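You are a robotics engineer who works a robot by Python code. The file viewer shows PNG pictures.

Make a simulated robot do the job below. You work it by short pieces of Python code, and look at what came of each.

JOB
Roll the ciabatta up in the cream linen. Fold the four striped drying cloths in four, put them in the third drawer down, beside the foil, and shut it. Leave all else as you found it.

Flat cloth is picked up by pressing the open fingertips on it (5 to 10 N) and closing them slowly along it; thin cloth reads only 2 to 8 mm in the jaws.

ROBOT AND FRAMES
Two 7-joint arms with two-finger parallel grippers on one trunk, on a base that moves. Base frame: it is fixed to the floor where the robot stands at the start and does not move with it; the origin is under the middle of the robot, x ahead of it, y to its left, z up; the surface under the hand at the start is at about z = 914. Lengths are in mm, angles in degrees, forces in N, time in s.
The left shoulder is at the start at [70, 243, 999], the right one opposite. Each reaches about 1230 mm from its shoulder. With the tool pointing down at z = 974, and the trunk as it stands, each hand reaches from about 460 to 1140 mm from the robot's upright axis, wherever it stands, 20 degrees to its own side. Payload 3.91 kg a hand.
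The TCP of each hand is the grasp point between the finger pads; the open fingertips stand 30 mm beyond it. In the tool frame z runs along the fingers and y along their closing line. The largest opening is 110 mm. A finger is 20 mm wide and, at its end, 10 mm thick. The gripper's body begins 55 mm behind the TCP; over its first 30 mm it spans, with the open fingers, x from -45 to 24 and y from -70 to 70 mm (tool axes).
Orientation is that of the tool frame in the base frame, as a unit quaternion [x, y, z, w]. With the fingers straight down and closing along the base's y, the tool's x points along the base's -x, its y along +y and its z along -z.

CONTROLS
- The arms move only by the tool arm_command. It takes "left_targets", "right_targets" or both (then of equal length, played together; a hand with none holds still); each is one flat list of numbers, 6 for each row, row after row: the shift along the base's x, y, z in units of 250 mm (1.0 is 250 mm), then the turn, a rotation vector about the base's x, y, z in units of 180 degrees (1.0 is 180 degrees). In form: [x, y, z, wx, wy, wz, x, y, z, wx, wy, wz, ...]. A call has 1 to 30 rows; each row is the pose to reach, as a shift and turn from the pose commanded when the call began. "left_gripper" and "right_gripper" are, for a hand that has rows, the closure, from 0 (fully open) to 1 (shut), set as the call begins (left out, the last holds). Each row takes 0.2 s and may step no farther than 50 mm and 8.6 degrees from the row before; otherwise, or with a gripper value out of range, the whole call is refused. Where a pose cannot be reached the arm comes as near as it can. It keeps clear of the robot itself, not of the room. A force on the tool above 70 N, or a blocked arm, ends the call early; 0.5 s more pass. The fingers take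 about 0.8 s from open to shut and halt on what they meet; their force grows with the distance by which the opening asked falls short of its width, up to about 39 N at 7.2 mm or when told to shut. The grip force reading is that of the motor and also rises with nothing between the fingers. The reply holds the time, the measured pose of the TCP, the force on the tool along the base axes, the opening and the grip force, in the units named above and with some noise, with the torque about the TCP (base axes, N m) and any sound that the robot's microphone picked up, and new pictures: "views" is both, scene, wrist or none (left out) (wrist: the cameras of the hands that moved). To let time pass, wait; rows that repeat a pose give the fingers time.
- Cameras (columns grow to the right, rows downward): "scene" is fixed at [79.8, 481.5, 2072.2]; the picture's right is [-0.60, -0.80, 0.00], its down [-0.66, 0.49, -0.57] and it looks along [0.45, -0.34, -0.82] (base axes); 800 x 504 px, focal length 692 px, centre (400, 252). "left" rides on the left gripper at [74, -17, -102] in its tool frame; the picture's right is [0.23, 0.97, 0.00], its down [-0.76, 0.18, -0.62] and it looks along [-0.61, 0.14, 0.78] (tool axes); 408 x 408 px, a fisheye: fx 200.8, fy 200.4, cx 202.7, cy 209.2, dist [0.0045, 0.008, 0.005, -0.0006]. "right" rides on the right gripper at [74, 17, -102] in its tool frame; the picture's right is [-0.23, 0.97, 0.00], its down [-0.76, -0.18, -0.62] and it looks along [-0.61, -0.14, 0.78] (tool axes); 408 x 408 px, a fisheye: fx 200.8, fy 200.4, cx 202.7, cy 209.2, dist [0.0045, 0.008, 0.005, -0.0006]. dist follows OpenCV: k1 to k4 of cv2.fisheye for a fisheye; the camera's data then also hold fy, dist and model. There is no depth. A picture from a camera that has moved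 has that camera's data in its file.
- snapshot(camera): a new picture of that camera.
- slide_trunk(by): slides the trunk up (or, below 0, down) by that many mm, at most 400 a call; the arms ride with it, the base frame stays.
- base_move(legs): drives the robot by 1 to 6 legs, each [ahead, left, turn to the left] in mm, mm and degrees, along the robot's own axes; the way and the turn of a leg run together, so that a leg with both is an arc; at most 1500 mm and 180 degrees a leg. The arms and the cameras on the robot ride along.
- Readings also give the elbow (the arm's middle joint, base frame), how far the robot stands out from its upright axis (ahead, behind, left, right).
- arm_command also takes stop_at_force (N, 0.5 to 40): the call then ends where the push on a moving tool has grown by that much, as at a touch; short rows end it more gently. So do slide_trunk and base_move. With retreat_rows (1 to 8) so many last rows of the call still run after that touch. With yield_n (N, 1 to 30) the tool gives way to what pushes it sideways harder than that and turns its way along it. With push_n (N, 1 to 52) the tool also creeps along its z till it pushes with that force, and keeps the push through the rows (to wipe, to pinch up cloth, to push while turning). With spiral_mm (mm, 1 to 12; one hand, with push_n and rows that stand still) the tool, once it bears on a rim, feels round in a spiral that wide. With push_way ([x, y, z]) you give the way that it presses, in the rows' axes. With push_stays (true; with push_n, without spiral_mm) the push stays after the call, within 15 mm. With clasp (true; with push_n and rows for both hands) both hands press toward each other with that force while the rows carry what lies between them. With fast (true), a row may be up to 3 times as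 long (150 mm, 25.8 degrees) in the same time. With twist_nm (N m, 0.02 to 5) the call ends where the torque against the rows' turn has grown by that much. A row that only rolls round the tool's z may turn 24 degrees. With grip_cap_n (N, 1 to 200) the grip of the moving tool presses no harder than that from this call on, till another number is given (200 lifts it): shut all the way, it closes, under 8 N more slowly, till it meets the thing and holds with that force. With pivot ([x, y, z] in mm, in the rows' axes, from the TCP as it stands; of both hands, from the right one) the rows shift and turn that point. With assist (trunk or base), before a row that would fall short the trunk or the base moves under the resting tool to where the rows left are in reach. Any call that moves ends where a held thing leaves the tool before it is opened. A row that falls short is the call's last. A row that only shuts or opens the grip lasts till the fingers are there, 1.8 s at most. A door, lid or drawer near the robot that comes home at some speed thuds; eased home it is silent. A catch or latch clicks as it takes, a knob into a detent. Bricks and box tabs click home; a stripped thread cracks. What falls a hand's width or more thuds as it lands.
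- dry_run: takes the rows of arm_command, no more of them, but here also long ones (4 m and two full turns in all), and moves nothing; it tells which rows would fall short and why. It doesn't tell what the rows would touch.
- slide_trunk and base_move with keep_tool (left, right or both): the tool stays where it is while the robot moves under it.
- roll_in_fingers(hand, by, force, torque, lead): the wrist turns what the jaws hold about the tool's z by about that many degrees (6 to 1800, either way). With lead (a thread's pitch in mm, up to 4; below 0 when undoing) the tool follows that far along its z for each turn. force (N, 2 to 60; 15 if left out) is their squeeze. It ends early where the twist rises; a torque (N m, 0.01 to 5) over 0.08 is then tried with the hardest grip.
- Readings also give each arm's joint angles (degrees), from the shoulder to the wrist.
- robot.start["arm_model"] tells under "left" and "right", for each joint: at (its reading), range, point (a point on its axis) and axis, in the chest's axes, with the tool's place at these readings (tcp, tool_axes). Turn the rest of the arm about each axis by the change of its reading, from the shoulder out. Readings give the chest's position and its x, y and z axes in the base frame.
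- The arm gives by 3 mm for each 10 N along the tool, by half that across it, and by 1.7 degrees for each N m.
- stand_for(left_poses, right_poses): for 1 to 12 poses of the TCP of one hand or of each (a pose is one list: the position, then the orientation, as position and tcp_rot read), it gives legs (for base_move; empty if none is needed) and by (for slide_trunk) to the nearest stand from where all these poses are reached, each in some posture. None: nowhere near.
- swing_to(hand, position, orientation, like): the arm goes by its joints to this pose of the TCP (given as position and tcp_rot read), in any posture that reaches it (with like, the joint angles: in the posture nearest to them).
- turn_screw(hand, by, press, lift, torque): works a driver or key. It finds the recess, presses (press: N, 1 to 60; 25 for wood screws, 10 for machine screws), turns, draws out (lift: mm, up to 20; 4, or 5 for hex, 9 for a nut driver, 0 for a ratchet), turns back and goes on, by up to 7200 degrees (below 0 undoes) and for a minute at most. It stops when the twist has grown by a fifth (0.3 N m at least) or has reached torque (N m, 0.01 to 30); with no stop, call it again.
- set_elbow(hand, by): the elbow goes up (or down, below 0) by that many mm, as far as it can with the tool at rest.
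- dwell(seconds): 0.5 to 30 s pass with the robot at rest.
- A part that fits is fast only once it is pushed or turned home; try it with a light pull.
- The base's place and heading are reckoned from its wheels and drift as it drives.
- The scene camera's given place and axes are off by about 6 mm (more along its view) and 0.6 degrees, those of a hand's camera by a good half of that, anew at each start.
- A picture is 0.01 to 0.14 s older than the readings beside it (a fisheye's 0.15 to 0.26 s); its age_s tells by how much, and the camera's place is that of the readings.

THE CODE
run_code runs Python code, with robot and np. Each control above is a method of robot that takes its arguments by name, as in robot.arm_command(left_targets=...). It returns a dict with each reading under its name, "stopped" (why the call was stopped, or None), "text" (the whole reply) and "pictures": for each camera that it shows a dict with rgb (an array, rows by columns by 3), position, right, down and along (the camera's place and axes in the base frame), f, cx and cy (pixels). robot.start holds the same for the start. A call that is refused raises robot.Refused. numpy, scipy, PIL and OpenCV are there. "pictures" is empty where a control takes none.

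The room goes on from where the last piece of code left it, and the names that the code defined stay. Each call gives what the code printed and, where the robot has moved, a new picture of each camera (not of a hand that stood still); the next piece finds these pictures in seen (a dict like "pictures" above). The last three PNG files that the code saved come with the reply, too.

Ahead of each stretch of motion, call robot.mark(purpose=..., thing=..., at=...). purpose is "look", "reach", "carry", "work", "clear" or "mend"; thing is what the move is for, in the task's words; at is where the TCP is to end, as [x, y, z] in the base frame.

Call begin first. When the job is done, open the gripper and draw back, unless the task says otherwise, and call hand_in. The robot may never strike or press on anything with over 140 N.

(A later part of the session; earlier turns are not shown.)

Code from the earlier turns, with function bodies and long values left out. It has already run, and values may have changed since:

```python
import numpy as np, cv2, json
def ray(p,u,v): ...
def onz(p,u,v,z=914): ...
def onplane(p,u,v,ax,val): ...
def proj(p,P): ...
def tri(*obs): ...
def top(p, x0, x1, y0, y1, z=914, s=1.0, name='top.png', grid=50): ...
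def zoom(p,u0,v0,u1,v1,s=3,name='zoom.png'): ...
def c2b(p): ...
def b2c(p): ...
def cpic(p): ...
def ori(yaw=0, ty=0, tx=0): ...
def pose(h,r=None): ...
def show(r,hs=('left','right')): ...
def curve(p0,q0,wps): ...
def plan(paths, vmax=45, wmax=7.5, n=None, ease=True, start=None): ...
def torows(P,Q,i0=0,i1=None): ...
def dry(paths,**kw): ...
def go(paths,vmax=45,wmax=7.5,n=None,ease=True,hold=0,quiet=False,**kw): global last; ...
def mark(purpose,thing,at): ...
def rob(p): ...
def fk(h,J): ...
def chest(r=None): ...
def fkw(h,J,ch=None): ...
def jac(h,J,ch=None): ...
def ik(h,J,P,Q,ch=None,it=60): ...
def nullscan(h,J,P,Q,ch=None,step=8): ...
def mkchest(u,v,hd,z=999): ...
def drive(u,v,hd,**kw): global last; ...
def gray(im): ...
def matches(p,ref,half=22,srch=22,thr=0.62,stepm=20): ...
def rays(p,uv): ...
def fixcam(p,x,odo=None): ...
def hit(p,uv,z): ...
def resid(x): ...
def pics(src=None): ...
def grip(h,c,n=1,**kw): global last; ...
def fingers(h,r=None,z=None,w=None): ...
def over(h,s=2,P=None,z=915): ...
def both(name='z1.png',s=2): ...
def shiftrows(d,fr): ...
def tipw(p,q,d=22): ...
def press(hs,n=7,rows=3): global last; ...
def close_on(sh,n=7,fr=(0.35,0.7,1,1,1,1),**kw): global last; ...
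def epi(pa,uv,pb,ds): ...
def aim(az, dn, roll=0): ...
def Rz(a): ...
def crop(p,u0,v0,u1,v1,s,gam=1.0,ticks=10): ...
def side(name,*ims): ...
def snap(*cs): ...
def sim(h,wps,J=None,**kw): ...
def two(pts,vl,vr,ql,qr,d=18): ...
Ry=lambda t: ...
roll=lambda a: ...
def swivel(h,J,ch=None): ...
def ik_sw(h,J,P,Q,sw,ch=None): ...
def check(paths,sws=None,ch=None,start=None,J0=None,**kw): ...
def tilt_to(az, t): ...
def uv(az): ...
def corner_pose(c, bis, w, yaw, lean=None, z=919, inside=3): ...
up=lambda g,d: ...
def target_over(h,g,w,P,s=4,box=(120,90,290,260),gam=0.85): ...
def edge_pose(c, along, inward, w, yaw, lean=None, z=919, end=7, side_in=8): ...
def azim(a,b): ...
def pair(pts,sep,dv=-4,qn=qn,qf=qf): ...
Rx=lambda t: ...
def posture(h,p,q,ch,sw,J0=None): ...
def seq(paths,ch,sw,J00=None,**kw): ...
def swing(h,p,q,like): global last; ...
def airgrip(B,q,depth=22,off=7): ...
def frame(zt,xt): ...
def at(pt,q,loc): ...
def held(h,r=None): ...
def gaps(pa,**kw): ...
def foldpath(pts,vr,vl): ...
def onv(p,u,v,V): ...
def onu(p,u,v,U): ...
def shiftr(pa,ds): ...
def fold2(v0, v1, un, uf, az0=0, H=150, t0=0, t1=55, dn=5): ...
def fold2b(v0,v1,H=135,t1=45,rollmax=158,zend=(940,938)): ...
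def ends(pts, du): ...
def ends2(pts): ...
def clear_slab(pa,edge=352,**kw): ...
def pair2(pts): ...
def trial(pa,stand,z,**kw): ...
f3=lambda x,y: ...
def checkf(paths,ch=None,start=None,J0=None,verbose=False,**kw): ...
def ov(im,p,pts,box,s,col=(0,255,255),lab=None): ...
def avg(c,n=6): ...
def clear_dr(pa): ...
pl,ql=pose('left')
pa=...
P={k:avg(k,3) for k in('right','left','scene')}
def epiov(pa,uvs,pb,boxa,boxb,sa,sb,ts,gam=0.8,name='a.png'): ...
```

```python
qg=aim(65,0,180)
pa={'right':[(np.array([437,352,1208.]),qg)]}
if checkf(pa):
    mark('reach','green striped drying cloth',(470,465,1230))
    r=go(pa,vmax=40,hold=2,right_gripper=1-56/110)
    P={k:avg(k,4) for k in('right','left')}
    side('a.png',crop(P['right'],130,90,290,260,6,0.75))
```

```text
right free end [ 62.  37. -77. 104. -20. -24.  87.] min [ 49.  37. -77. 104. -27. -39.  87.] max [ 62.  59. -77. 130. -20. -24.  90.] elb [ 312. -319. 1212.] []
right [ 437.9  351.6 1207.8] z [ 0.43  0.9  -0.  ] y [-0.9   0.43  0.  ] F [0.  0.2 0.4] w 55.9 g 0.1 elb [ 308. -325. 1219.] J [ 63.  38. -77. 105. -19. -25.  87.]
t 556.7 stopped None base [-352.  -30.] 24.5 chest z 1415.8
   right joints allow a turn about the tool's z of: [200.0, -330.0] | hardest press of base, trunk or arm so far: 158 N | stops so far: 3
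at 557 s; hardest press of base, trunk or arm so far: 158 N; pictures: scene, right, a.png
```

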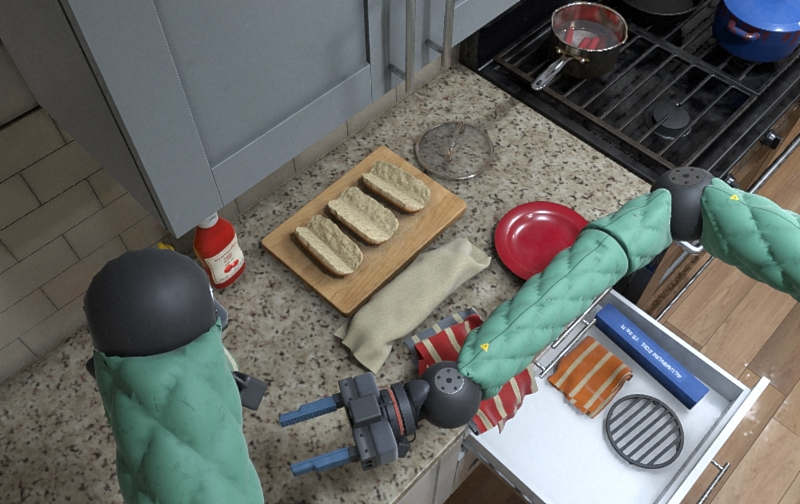

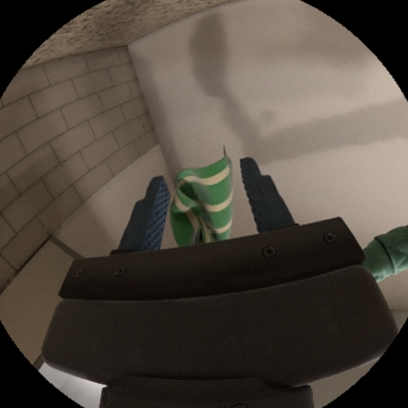

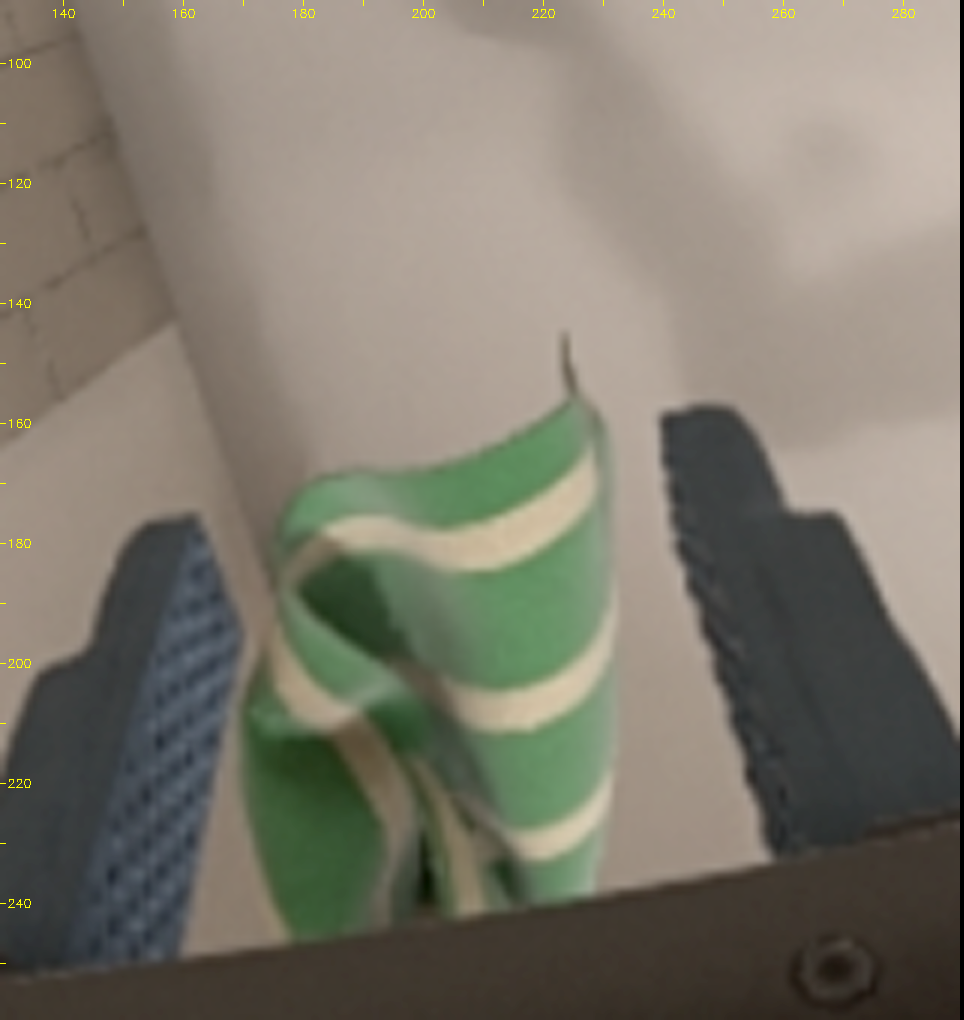

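```python
PR2=P['right']
# previous right-camera pose: rebuilt from the pose of the hand
def campose(h,p,q,like):
    o=dict(like); p1,q1=pose(h)
    o['position']=p+q.apply(q1.inv().apply(like['position']-p1))
    for k in('right','down','along'): o[k]=q.apply(q1.inv().apply(like[k]))
    return o
prev=campose('right',np.array([329.2,130,1149.5]),aim(55,5,180),PR2)
print(ray(prev,245.5,143)[0]+500*ray(prev,245.5,143)[1])
print(tri((prev,245.5,143),(PR2,223.6,145)))
print(tri((prev,246.5,147.5),(PR2,226,157)))
print(tri((prev,220,154),(PR2,180,171)))
epiov(PR2,[(223.6,145),(226,157),(180,171),(205,167)],P['left'],(160,130,240,240),(150,30,300,200),8,5,np.arange(170,330,10))
```

```text
[ 471.27266928  475.77618175 1225.85501945]
(array([ 485.4,  505.2, 1234.8]), [1.1, 1.1])
(array([ 471. ,  475.7, 1237.9]), [0.5, 0.5])
(array([ 545.7,  469.4, 1255.1]), [2.4, 2.4])
(223.6, 145) [(170, [442, 409, 1194]), (190, [450, 427, 1202]), (210, [457, 444, 1209]), (230, [465, 461, 1216]), (250, [472, 478, 1223]), (270, [480, 495, 1230]), (290, [488, 512, 1237]), (310, [495, 529, 1244])]
(226, 157) [(170, [441, 406, 1204]), (190, [448, 423, 1212]), (210, [455, 439, 1220]), (230, [463, 456, 1229]), (250, [470, 473, 1237]), (270, [477, 489, 1245]), (290, [485, 506, 1253]), (310, [492, 523, 1261])]
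(180, 171) [(170, [475, 384, 1205]), (190, [486, 399, 1214]), (210, [497, 413, 1222]), (230, [509, 427, 1230]), (250, [520, 441, 1239]), (270, [532, 455, 1247]), (290, [543, 469, 1255]), (310, [554, 483, 1264])]
(205, 167) [(170, [457, 395, 1208]), (190, [466, 411, 1217]), (210, [475, 426, 1225]), (230, [484, 442, 1234]), (250, [494, 457, 1243]), (270, [503, 473, 1251]), (290, [512, 488, 1260]), (310, [522, 504, 1268])]
at 557 s; hardest press of base, trunk or arm so far: 158 N; pictures: a.png
```

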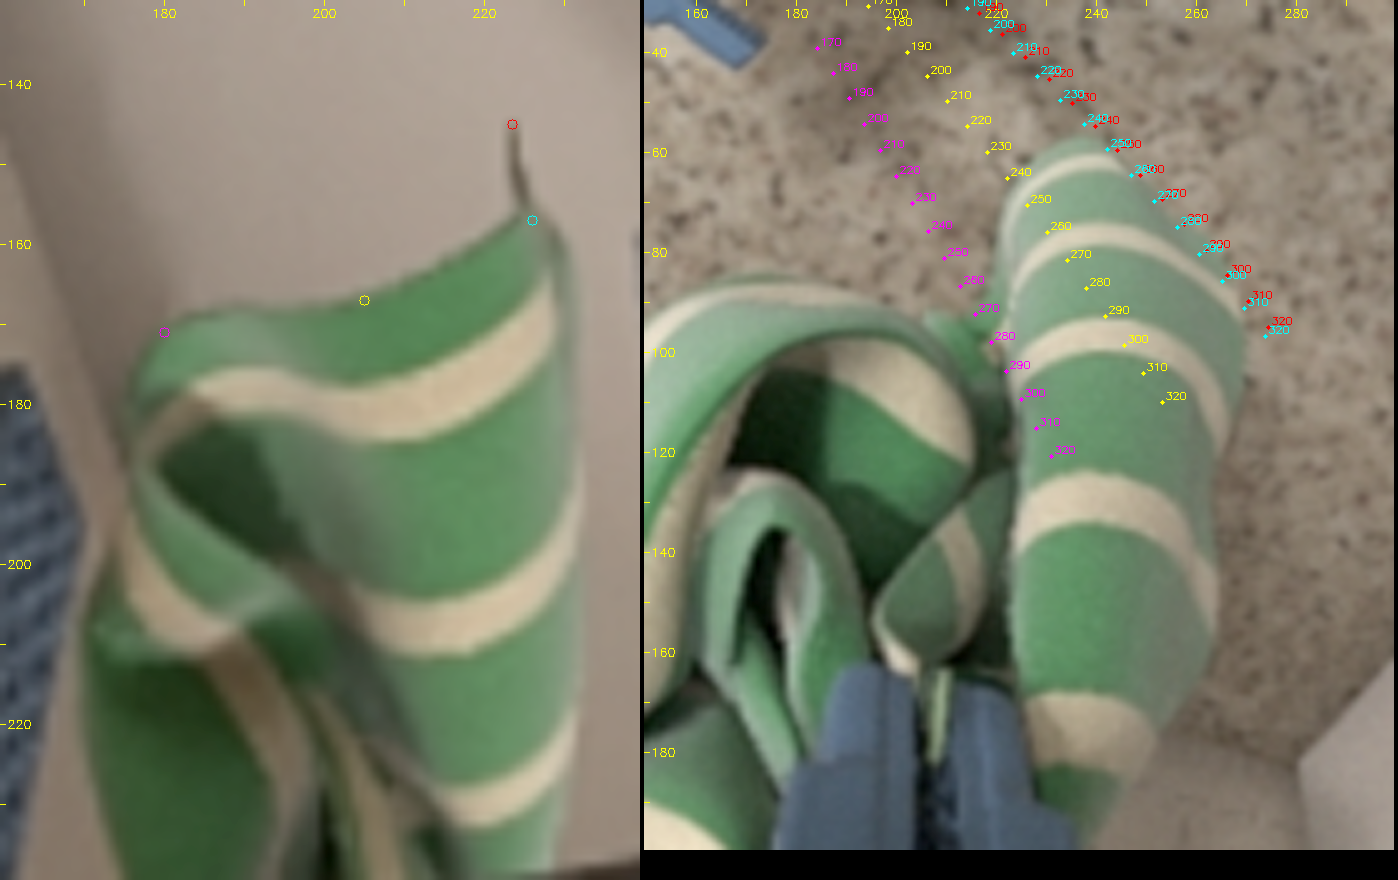

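```python
pa={'left':[(np.array([490,465,1472.]),aim(8,73,235)),(np.array([480,485,1475.]),aim(12,76,295)),(np.array([470,495,1478.]),aim(15,78,355))]}
if checkf(pa):
    mark('work','green striped drying cloth',(470,495,1478))
    r=go(pa,vmax=40,wmax=7.5,hold=5)
    P={k:avg(k,4) for k in('right','left')}
    side('a.png',crop(P['right'],130,90,290,260,5,0.75),crop(P['left'],90,30,320,260,4,0.75))
```

```text
left free end [  97.   26.  -73.   71.   82. -101. -141.] min [  90.   22.  -73.   71.   71. -101. -141.] max [ 97.  26. -62.  74.  82. -99.  27.] elb [ -16.  618. 1485.] []
left [ 470.   495.8 1477.9] z [ 0.2   0.06 -0.98] y [ 0.34 -0.94  0.01] F [0.5 0.3 0.2] w 3.4 g 38.9 elb [ -27.  619. 1489.] J [  97.   27.  -72.   73.   82. -102. -140.]
t 562.6 stopped None base [-352.  -30.] 24.5 chest z 1414.9
   left joints allow a turn about the tool's z of: [30.0, -310.0] | hardest press of base, trunk or arm so far: 158 N | stops so far: 3
at 563 s; hardest press of base, trunk or arm so far: 158 N; pictures: scene, left, a.png
```

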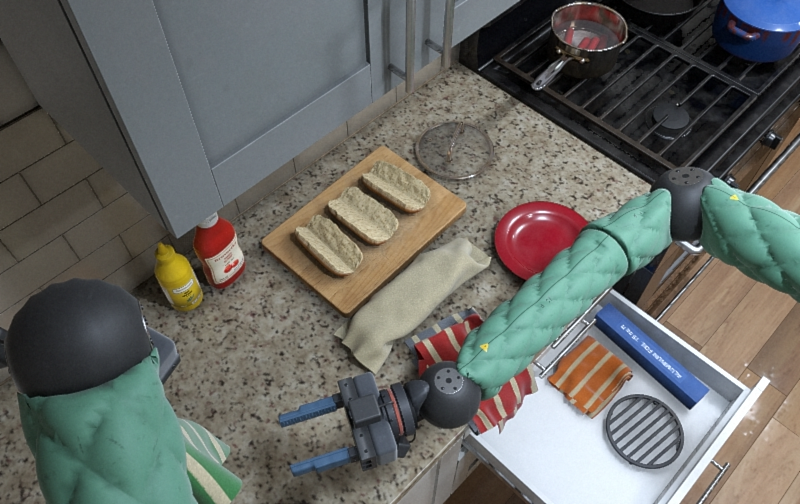

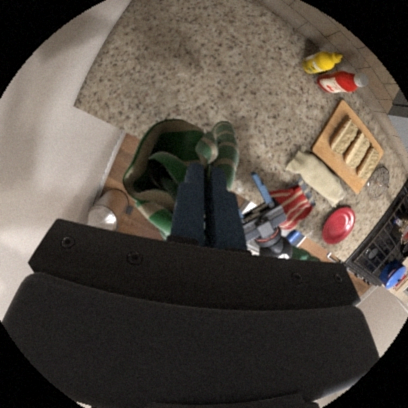

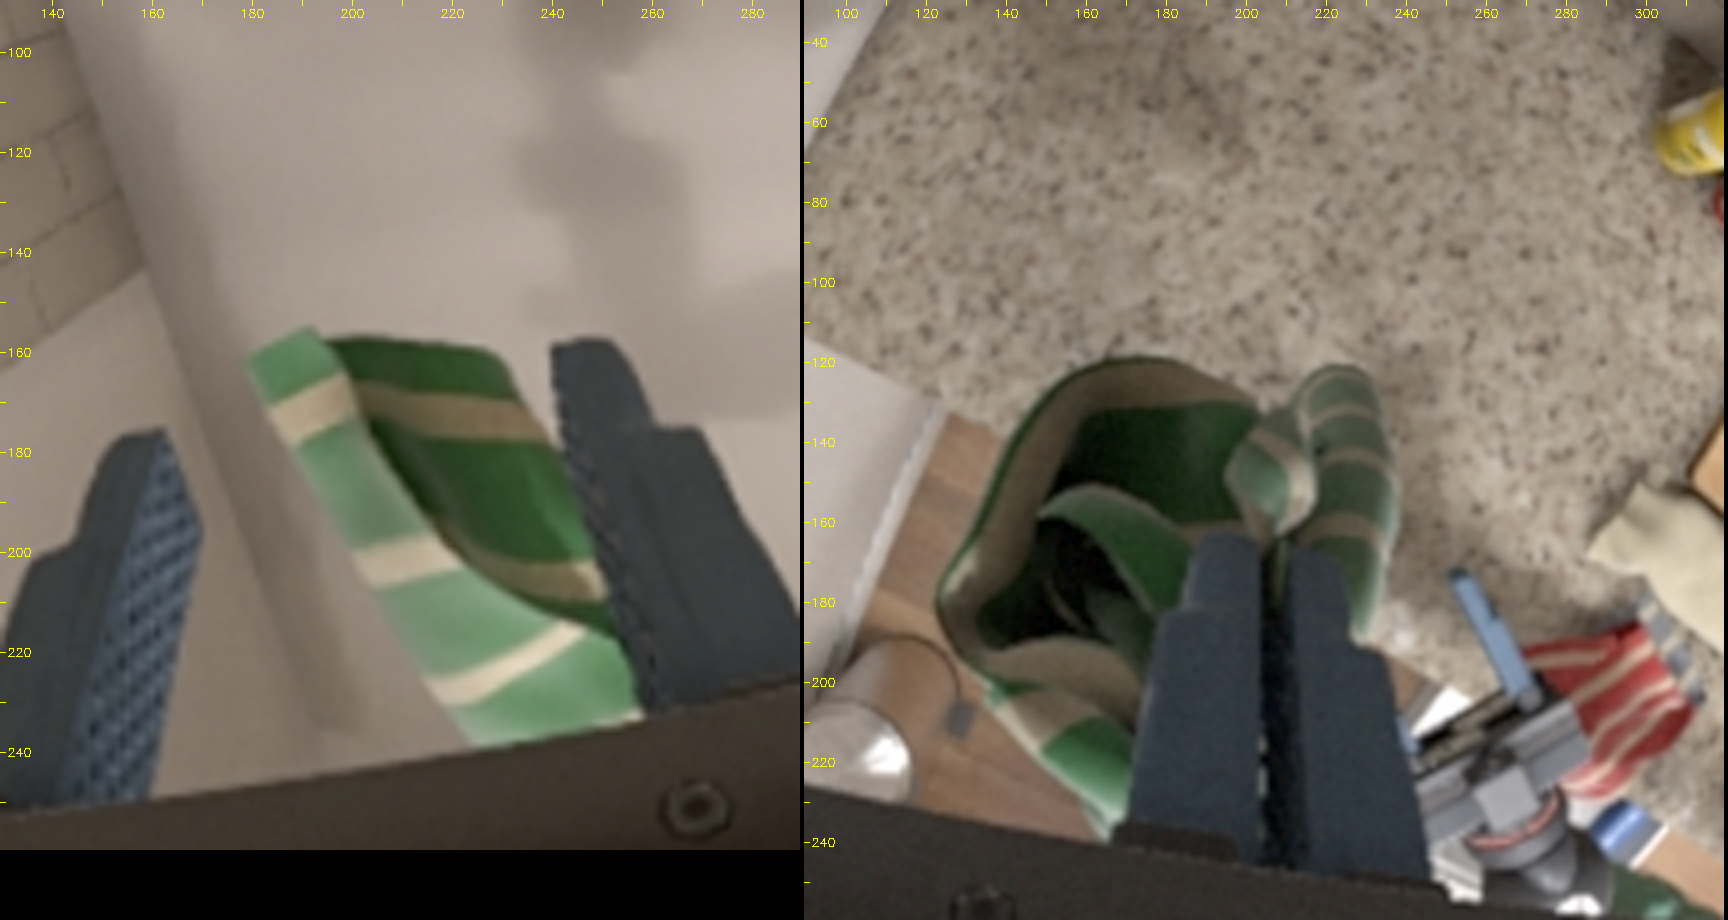

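```python
epiov(P['right'],[(192,155),(179,162),(229,160),(216,197)],P['left'],(160,135,270,245),(195,105,260,200),7,10,np.arange(170,330,10),gam=0.6)
```

```text
(192, 155) [(170, [466, 396, 1196]), (190, [476, 411, 1204]), (210, [487, 427, 1211]), (230, [497, 442, 1218]), (250, [507, 458, 1226]), (270, [518, 473, 1233]), (290, [528, 489, 1240]), (310, [539, 504, 1247])]
(179, 162) [(170, [475, 388, 1199]), (190, [487, 403, 1206]), (210, [498, 417, 1214]), (230, [510, 432, 1221]), (250, [521, 446, 1229]), (270, [533, 461, 1236]), (290, [544, 476, 1244]), (310, [556, 490, 1251])]
(229, 160) [(170, [438, 406, 1207]), (190, [445, 423, 1215]), (210, [453, 439, 1224]), (230, [460, 456, 1232]), (250, [467, 473, 1241]), (270, [474, 489, 1249]), (290, [481, 506, 1258]), (310, [488, 523, 1266])]
(216, 197) [(170, [448, 386, 1231]), (190, [456, 400, 1243]), (210, [464, 414, 1254]), (230, [472, 428, 1266]), (250, [480, 443, 1277]), (270, [488, 457, 1288]), (290, [497, 471, 1300]), (310, [505, 485, 1311])]
at 563 s; hardest press of base, trunk or arm so far: 158 N; pictures: a.png
```

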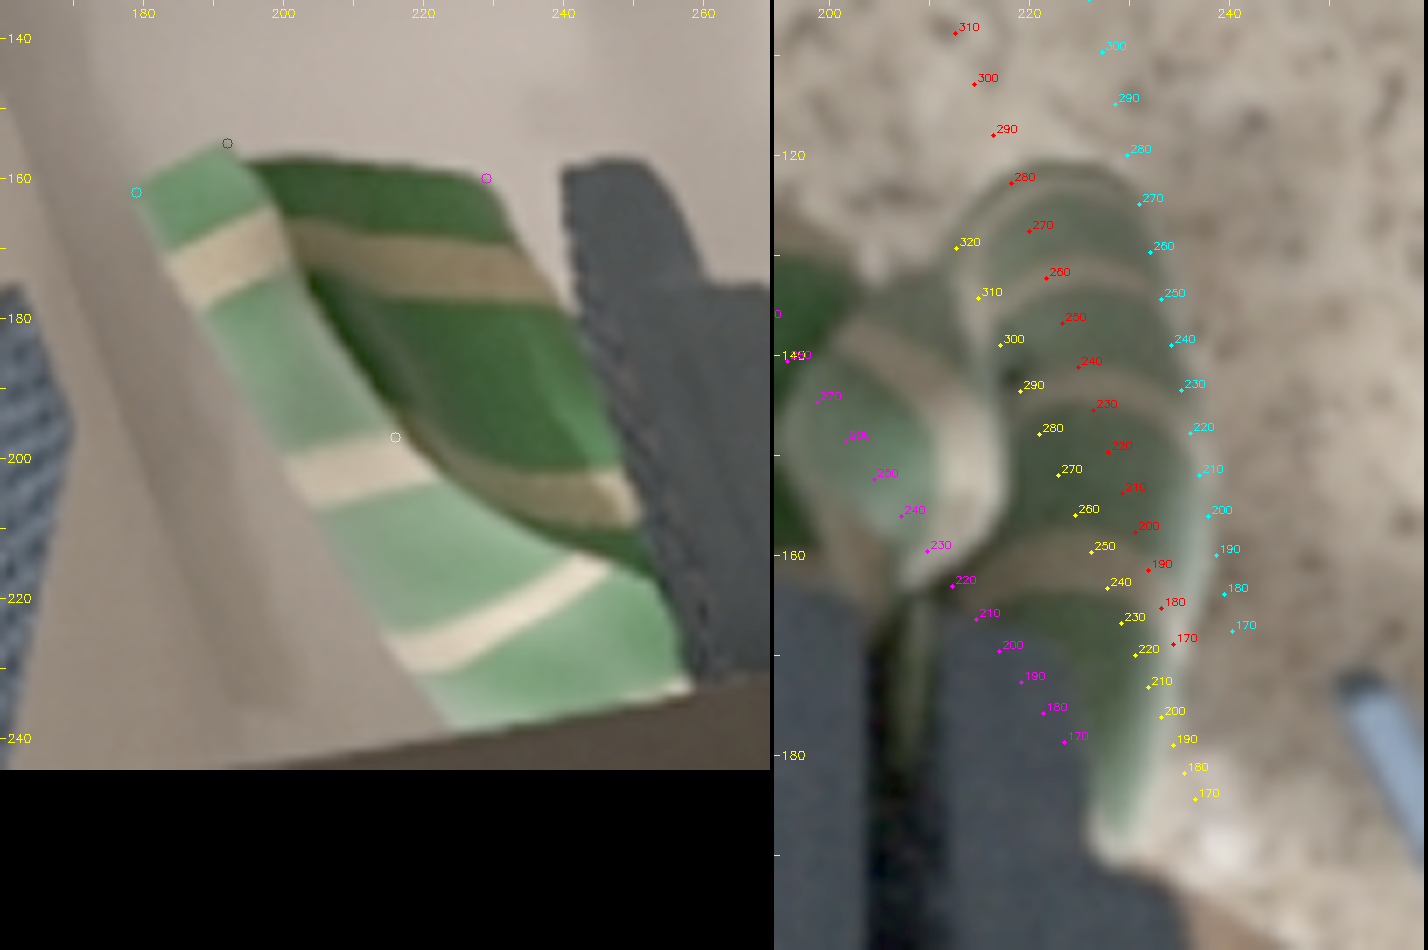

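```python
PR3=P['right']
K=np.array([499,444,1219.]); qg=aim(36,-12,180)
g=airgrip(K,qg,depth=22,off=9)
pre=(g[0]-qg.apply([0,0,62]),qg)
pa={'right':[pre]}
if checkf({'right':[pre,g]}):
    mark('reach','green striped drying cloth',g[0])
    r=go(pa,vmax=30,hold=2,right_gripper=1-34/110)
    P={k:avg(k,4) for k in('right','left')}
    epiov(PR3,[(192,155),(179,162),(216,197),(199,168)],P['right'],(160,135,270,245),(150,110,270,250),6,6,np.arange(190,290,10),gam=0.7)
```

```text
right free end [ 56.  19. -68.  90. -41. -50.  89.] min [ 53.  19. -77.  90. -42. -54.  87.] max [ 63.  37. -68. 104. -19. -24.  89.] elb [ 281. -165. 1134.] []
right [ 442.5  402.8 1213.6] z [0.79 0.57 0.21] y [-0.59  0.81 -0.01] F [0.3 0.1 0.6] w 34.2 g 0.1 elb [ 269. -209. 1120.] J [ 53.  23. -69. 100. -42. -55.  87.]
t 565.4 stopped None base [-352.  -30.] 24.5 chest z 1415.1
   right joints allow a turn about the tool's z of: [140.0, -320.0] | hardest press of base, trunk or arm so far: 158 N | stops so far: 3
(192, 155) [(190, [476, 411, 1204]), (210, [487, 427, 1211]), (230, [497, 442, 1218]), (250, [507, 458, 1226]), (270, [518, 473, 1233])]
(179, 162) [(190, [487, 403, 1206]), (210, [498, 417, 1214]), (230, [510, 432, 1221]), (250, [521, 446, 1229]), (270, [533, 461, 1236])]
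(216, 197) [(190, [456, 400, 1243]), (210, [464, 414, 1254]), (230, [472, 428, 1266]), (250, [480, 443, 1277]), (270, [488, 457, 1288])]
(199, 168) [(190, [471, 409, 1216]), (210, [481, 424, 1225]), (230, [491, 439, 1233]), (250, [500, 454, 1242]), (270, [510, 469, 1251])]
at 566 s; hardest press of base, trunk or arm so far: 158 N; pictures: scene, right, a.png
```

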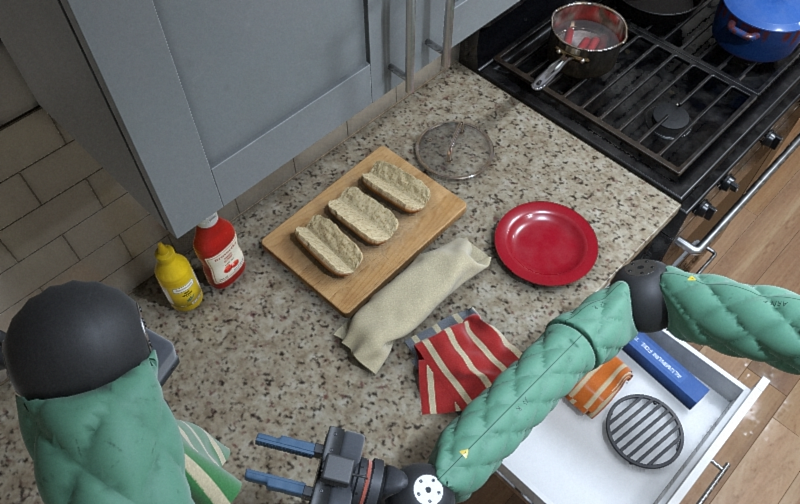

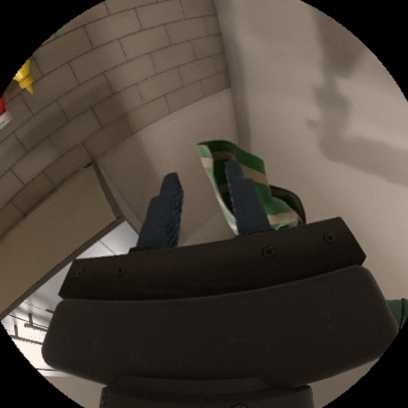

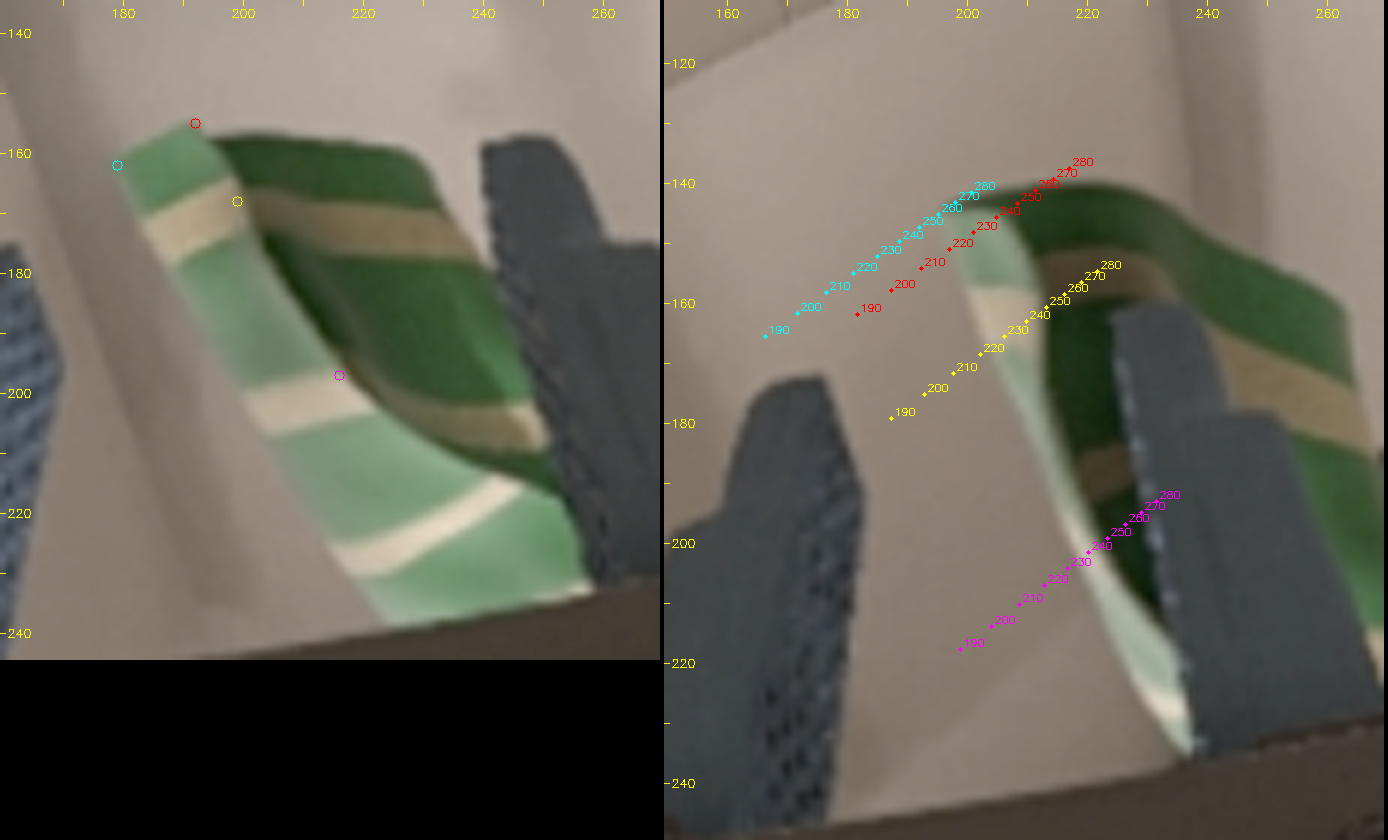

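```python
K=np.array([502.5,451,1222.]); qg=aim(29,-16,180)
g=airgrip(K,qg,depth=21,off=9)
pa={'right':[(g[0]-qg.apply([0,0,30]),qg),g]}
if checkf(pa):
    r=go(pa,vmax=20,hold=1,quiet=True)
    P0={k:avg(k,2) for k in('right',)}
    grip('right',1,n=6,grip_cap_n=35)
    P={k:avg(k,3) for k in('right','left')}
    side('a.png',crop(P0['right'],140,110,280,250,5,0.7),crop(P['right'],140,110,280,250,5,0.7))
```

```text
right free end [ 55.  16. -67.  87. -48. -56.  91.] min [ 53.  16. -69.  87. -48. -58.  87.] max [ 55.  23. -67.  98. -42. -55.  91.] elb [ 271. -137. 1125.] []
right [ 492.3  445.9 1228.1] z [0.84 0.47 0.28] y [-0.49  0.87  0.01] F [0.3 0.5 0.4] w 1.9 g 39.5 elb [ 266. -145. 1126.] J [ 55.  16. -67.  89. -48. -57.  90.]
t 570.5 stopped None base [-352.  -30.] 24.5 chest z 1415.8
   right joints allow a turn about the tool's z of: [110.0, -320.0] | hardest press of base, trunk or arm so far: 158 N | stops so far: 3
at 571 s; hardest press of base, trunk or arm so far: 158 N; pictures: scene, right, a.png
```

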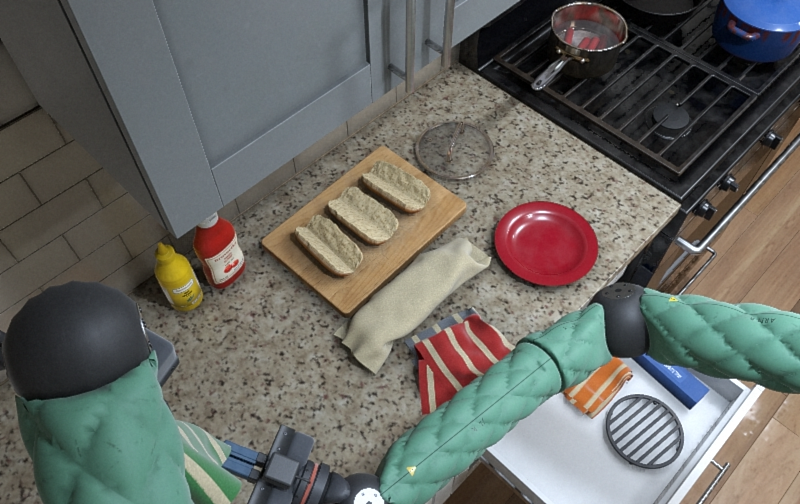

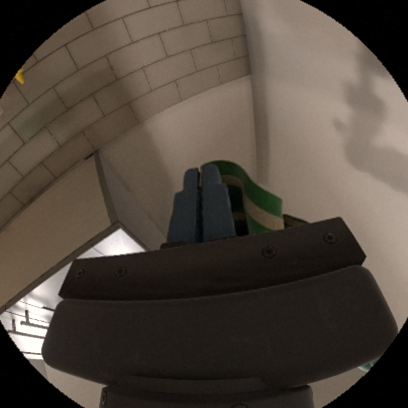

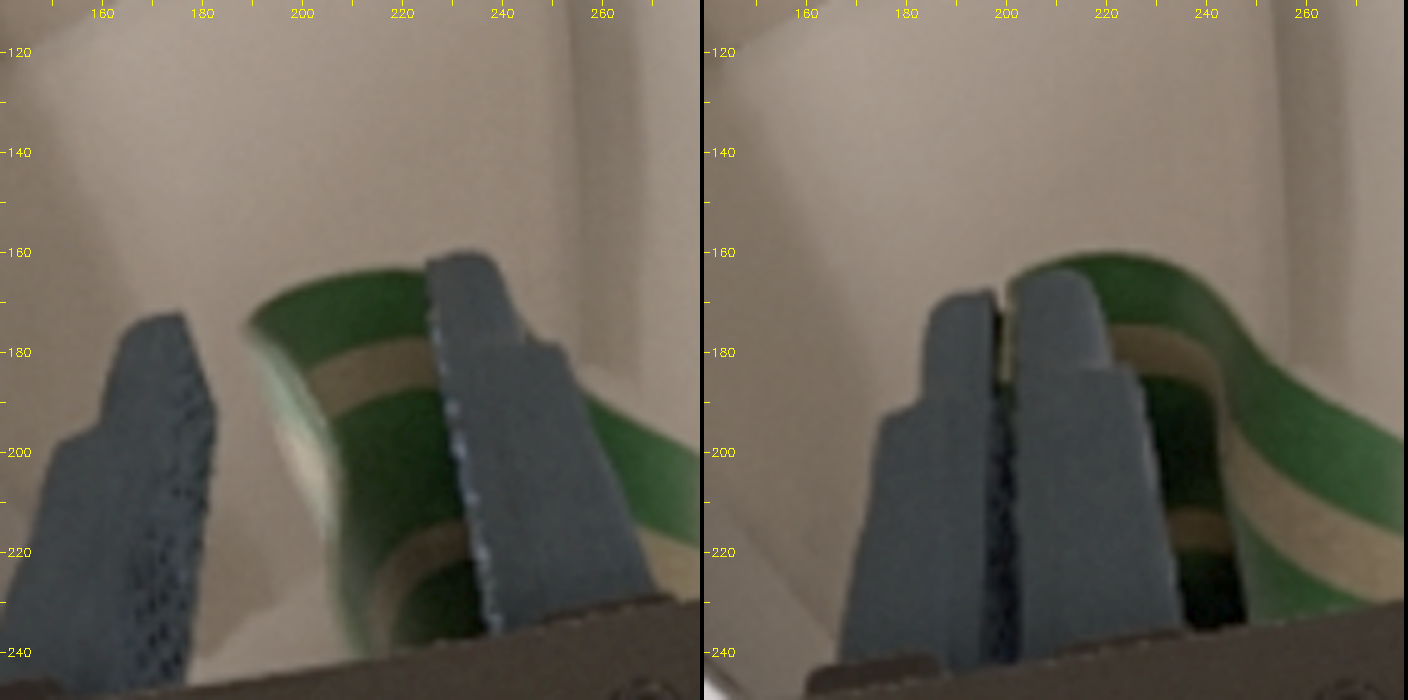

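```python
pa={'right':[(np.array([495,370,1280.]),aim(25,5,150)),(np.array([505,325,1400.]),aim(18,35,105))],
    'left':[(np.array([478,530,1435.]),aim(10,74,325)),(np.array([490,548,1395.]),aim(0,66,290))]}
print(gaps(pa))
ok=checkf(pa,verbose=True)
if ok:
    mark('work','green striped drying cloth',(505,325,1400))
    r=go(pa,vmax=30,hold=2,stop_at_force=None) if False else go(pa,vmax=28,hold=2)
    P={k:avg(k,3) for k in('right','left','scene')}
    side('a.png',crop(P['right'],60,20,360,280,3,0.7),crop(P['left'],60,20,360,280,3,0.7))
```

```text
[242. 238. 230. 224. 220. 217. 214. 212. 212. 213. 215. 218. 221. 222.]
right free end [ 88.  28. -77.  99.  37. -87.  -2.] min [ 55.  16. -77.  87. -48. -87.  -2.] max [ 88.  29. -67. 103.  37. -56.  91.] elb [ 362. -212. 1404.] []
[[  55   16  -67   87  -48  -56   91  270 -137 1124  333  357 1176]
 [  59   22  -69   95  -29  -61   68  298 -181 1162  327  314 1230]
 [  67   26  -72  101   -8  -71   44  330 -209 1231  325  285 1309]
 [  77   29  -75  103   15  -77   21  352 -227 1313  338  266 1402]
 [  86   29  -77  100   34  -85    0  362 -216 1393  355  274 1496]]
left free end [ 88.  31. -68.  75.  75. -86. -94.] min [  88.   26.  -73.   71.   75. -102. -141.] max [ 97.  31. -68.  75.  81. -86. -94.] elb [ -49.  654. 1408.] []
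[[  97   26  -73   71   81 -102 -141  -16  620 1484  432  486 1664]
 [  95   27  -72   72   80  -99 -130  -24  630 1467  429  506 1640]
 [  92   29  -71   73   78  -95 -116  -32  639 1447  426  524 1614]
 [  90   30  -70   74   77  -91 -106  -41  647 1427  420  539 1591]
 [  88   31  -68   75   75  -87  -95  -49  653 1410  414  548 1571]]
right [ 505.3  325.3 1399.9] z [ 0.78  0.25 -0.57] y [-0.6   0.08 -0.79] F [0.1 0.4 0. ] w 1.9 g 38.6 elb [ 357. -221. 1413.] J [ 89.  28. -77. 100.  37. -87.  -2.]
left [ 491.2  545.8 1395.1] z [ 0.41  0.   -0.91] y [ 0.85 -0.35  0.39] F [0.9 0.3 0.6] w 3.4 g 38.6 elb [ -59.  652. 1411.] J [ 88.  32. -68.  77.  75. -87. -93.]
t 574.3 stopped None base [-352.  -30.] 24.5 chest z 1412.9
   left joints allow a turn about the tool's z of: [70.0, -290.0] | right joints allow a turn about the tool's z of: [230.0, -200.0] | hardest press of base, trunk or arm so far: 158 N | stops so far: 3
at 575 s; hardest press of base, trunk or arm so far: 158 N; pictures: scene, right, left, a.png
```

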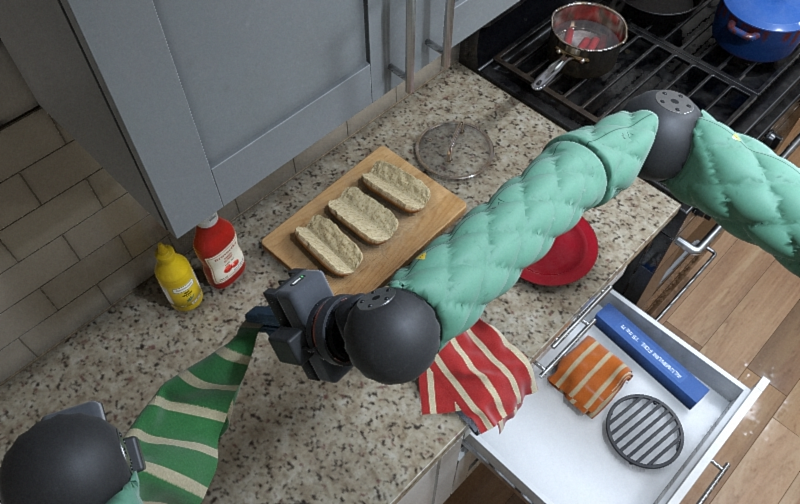

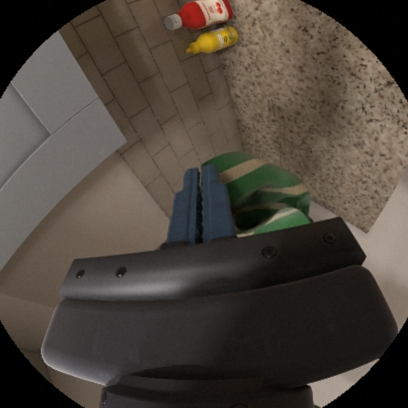

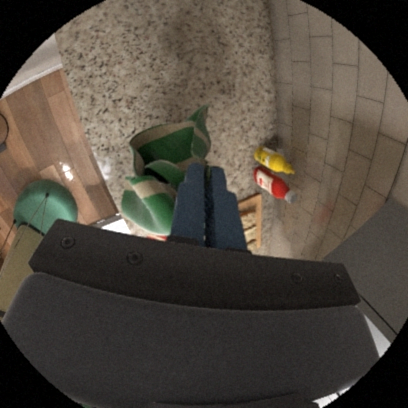

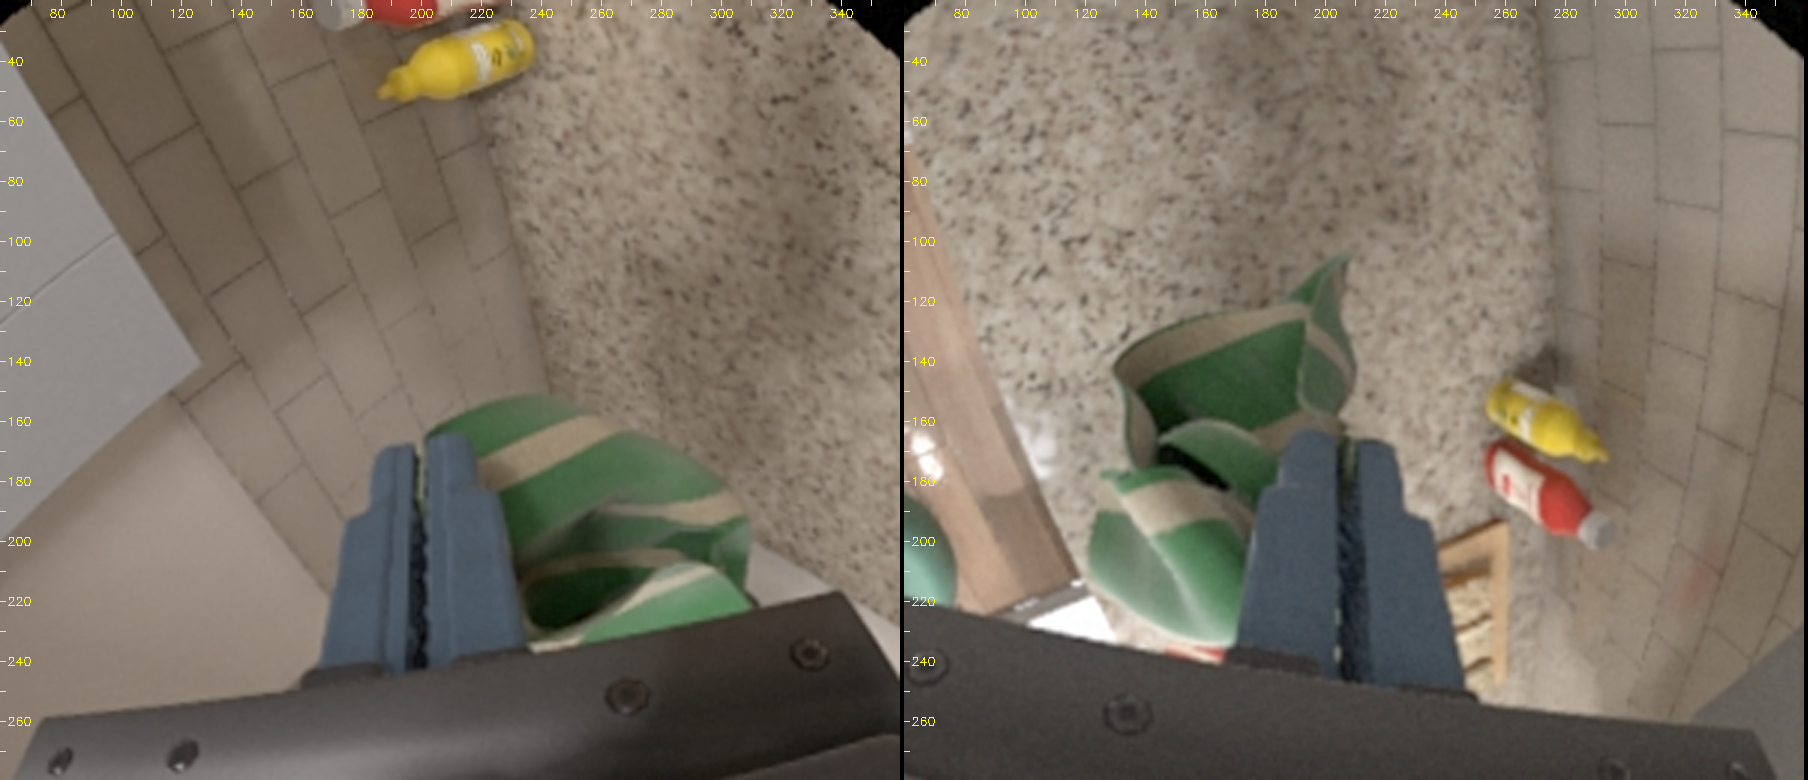

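```python
pa={'left':[(np.array([470,560,1400.]),aim(-3,60,280)),(np.array([400,530,1310.]),aim(-15,35,235)),(np.array([345,445,1150.]),aim(-28,8,180))],
    'right':[(np.array([505,325,1410.]),aim(18,36,103)),(np.array([505,325,1430.]),aim(16,42,97)),(np.array([505,325,1450.]),aim(15,48,90))]}
ok=checkf(pa,verbose=True)
if ok:
    mark('clear','green striped drying cloth',(345,445,1150))
    grip('left',1-40/110,n=3)
    r=go(pa,vmax=42,hold=3)
    P={k:avg(k,3) for k in('right','left','scene')}
    side('a.png',crop(P['right'],140,100,400,290,3,0.7),crop(P['left'],90,30,320,270,4,0.7))
```

```text
left free end [ 36.  45. -45. 107.  83. -21. -26.] min [ 36.  31. -68.  75.  69. -86. -94.] max [ 88.  48. -45. 107.  83. -21. -26.] elb [-299.  664. 1106.] []
[[  88   31  -68   75   75  -86  -94  -48  653 1406  413  546 1568]
 [  82   38  -62   85   75  -78  -78 -106  690 1368  347  575 1550]
 [  71   45  -57   97   72  -62  -57 -176  713 1296  276  577 1462]
 [  58   48  -51  103   72  -47  -40 -231  713 1230  229  574 1369]
 [  46   48  -47  106   78  -32  -30 -274  694 1163  198  561 1266]
 [  36   45  -45  107   83  -21  -26 -299  664 1106  179  533 1176]]
right free end [ 94.  26. -76.  92.  54. -93. -20.] min [ 89.  26. -78.  92.  37. -93. -20.] max [ 94.  28. -76.  99.  54. -86.  -2.] elb [ 360. -190. 1458.] []
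[[  89   28  -78   99   37  -86   -2  363 -213 1408  357  277 1508]
 [  90   28  -77   98   41  -87   -6  363 -209 1422  361  279 1531]
 [  91   27  -77   96   45  -89  -10  362 -203 1433  367  284 1550]
 [  93   27  -77   94   48  -91  -13  362 -198 1443  372  287 1566]
 [  93   26  -77   93   51  -92  -17  361 -194 1452  378  290 1581]
 [  94   26  -76   92   54  -93  -20  360 -190 1458  382  292 1591]]
left [ 491.   545.6 1395.4] z [ 0.41 -0.   -0.91] y [ 0.85 -0.35  0.39] F [0.8 0.4 0.7] w 40.5 g 0.0 elb [ -60.  653. 1411.] J [ 88.  32. -68.  77.  75. -87. -93.]
t 575.8 stopped None base [-352.  -30.] 24.5 chest z 1412.9
   left joints allow a turn about the tool's z of: [70.0, -290.0] | hardest press of base, trunk or arm so far: 158 N | stops so far: 3
left [ 345.8  444.9 1150.2] z [ 0.87 -0.47 -0.14] y [ 0.47  0.88 -0.  ] F [ 2.7 -1.5  2.1] w 40.5 g 0.1 elb [-307.  660. 1110.] J [ 36.  45. -44. 107.  82. -20. -25.]
right [ 504.6  323.9 1449.8] z [ 0.64  0.17 -0.75] y [-0.72 -0.19 -0.67] F [ 0.   0.1 -0.4] w 1.9 g 39.1 elb [ 354. -198. 1462.] J [ 94.  26. -76.  93.  54. -94. -20.]
t 580.6 stopped None base [-352.  -30.] 24.5 chest z 1415.4
   left joints allow a turn about the tool's z of: [360.0, -220.0] | right joints allow a turn about the tool's z of: [250.0, -160.0] | hardest press of base, trunk or arm so far: 158 N | stops so far: 3
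at 583 s; hardest press of base, trunk or arm so far: 158 N; pictures: scene, right, left, a.png
```

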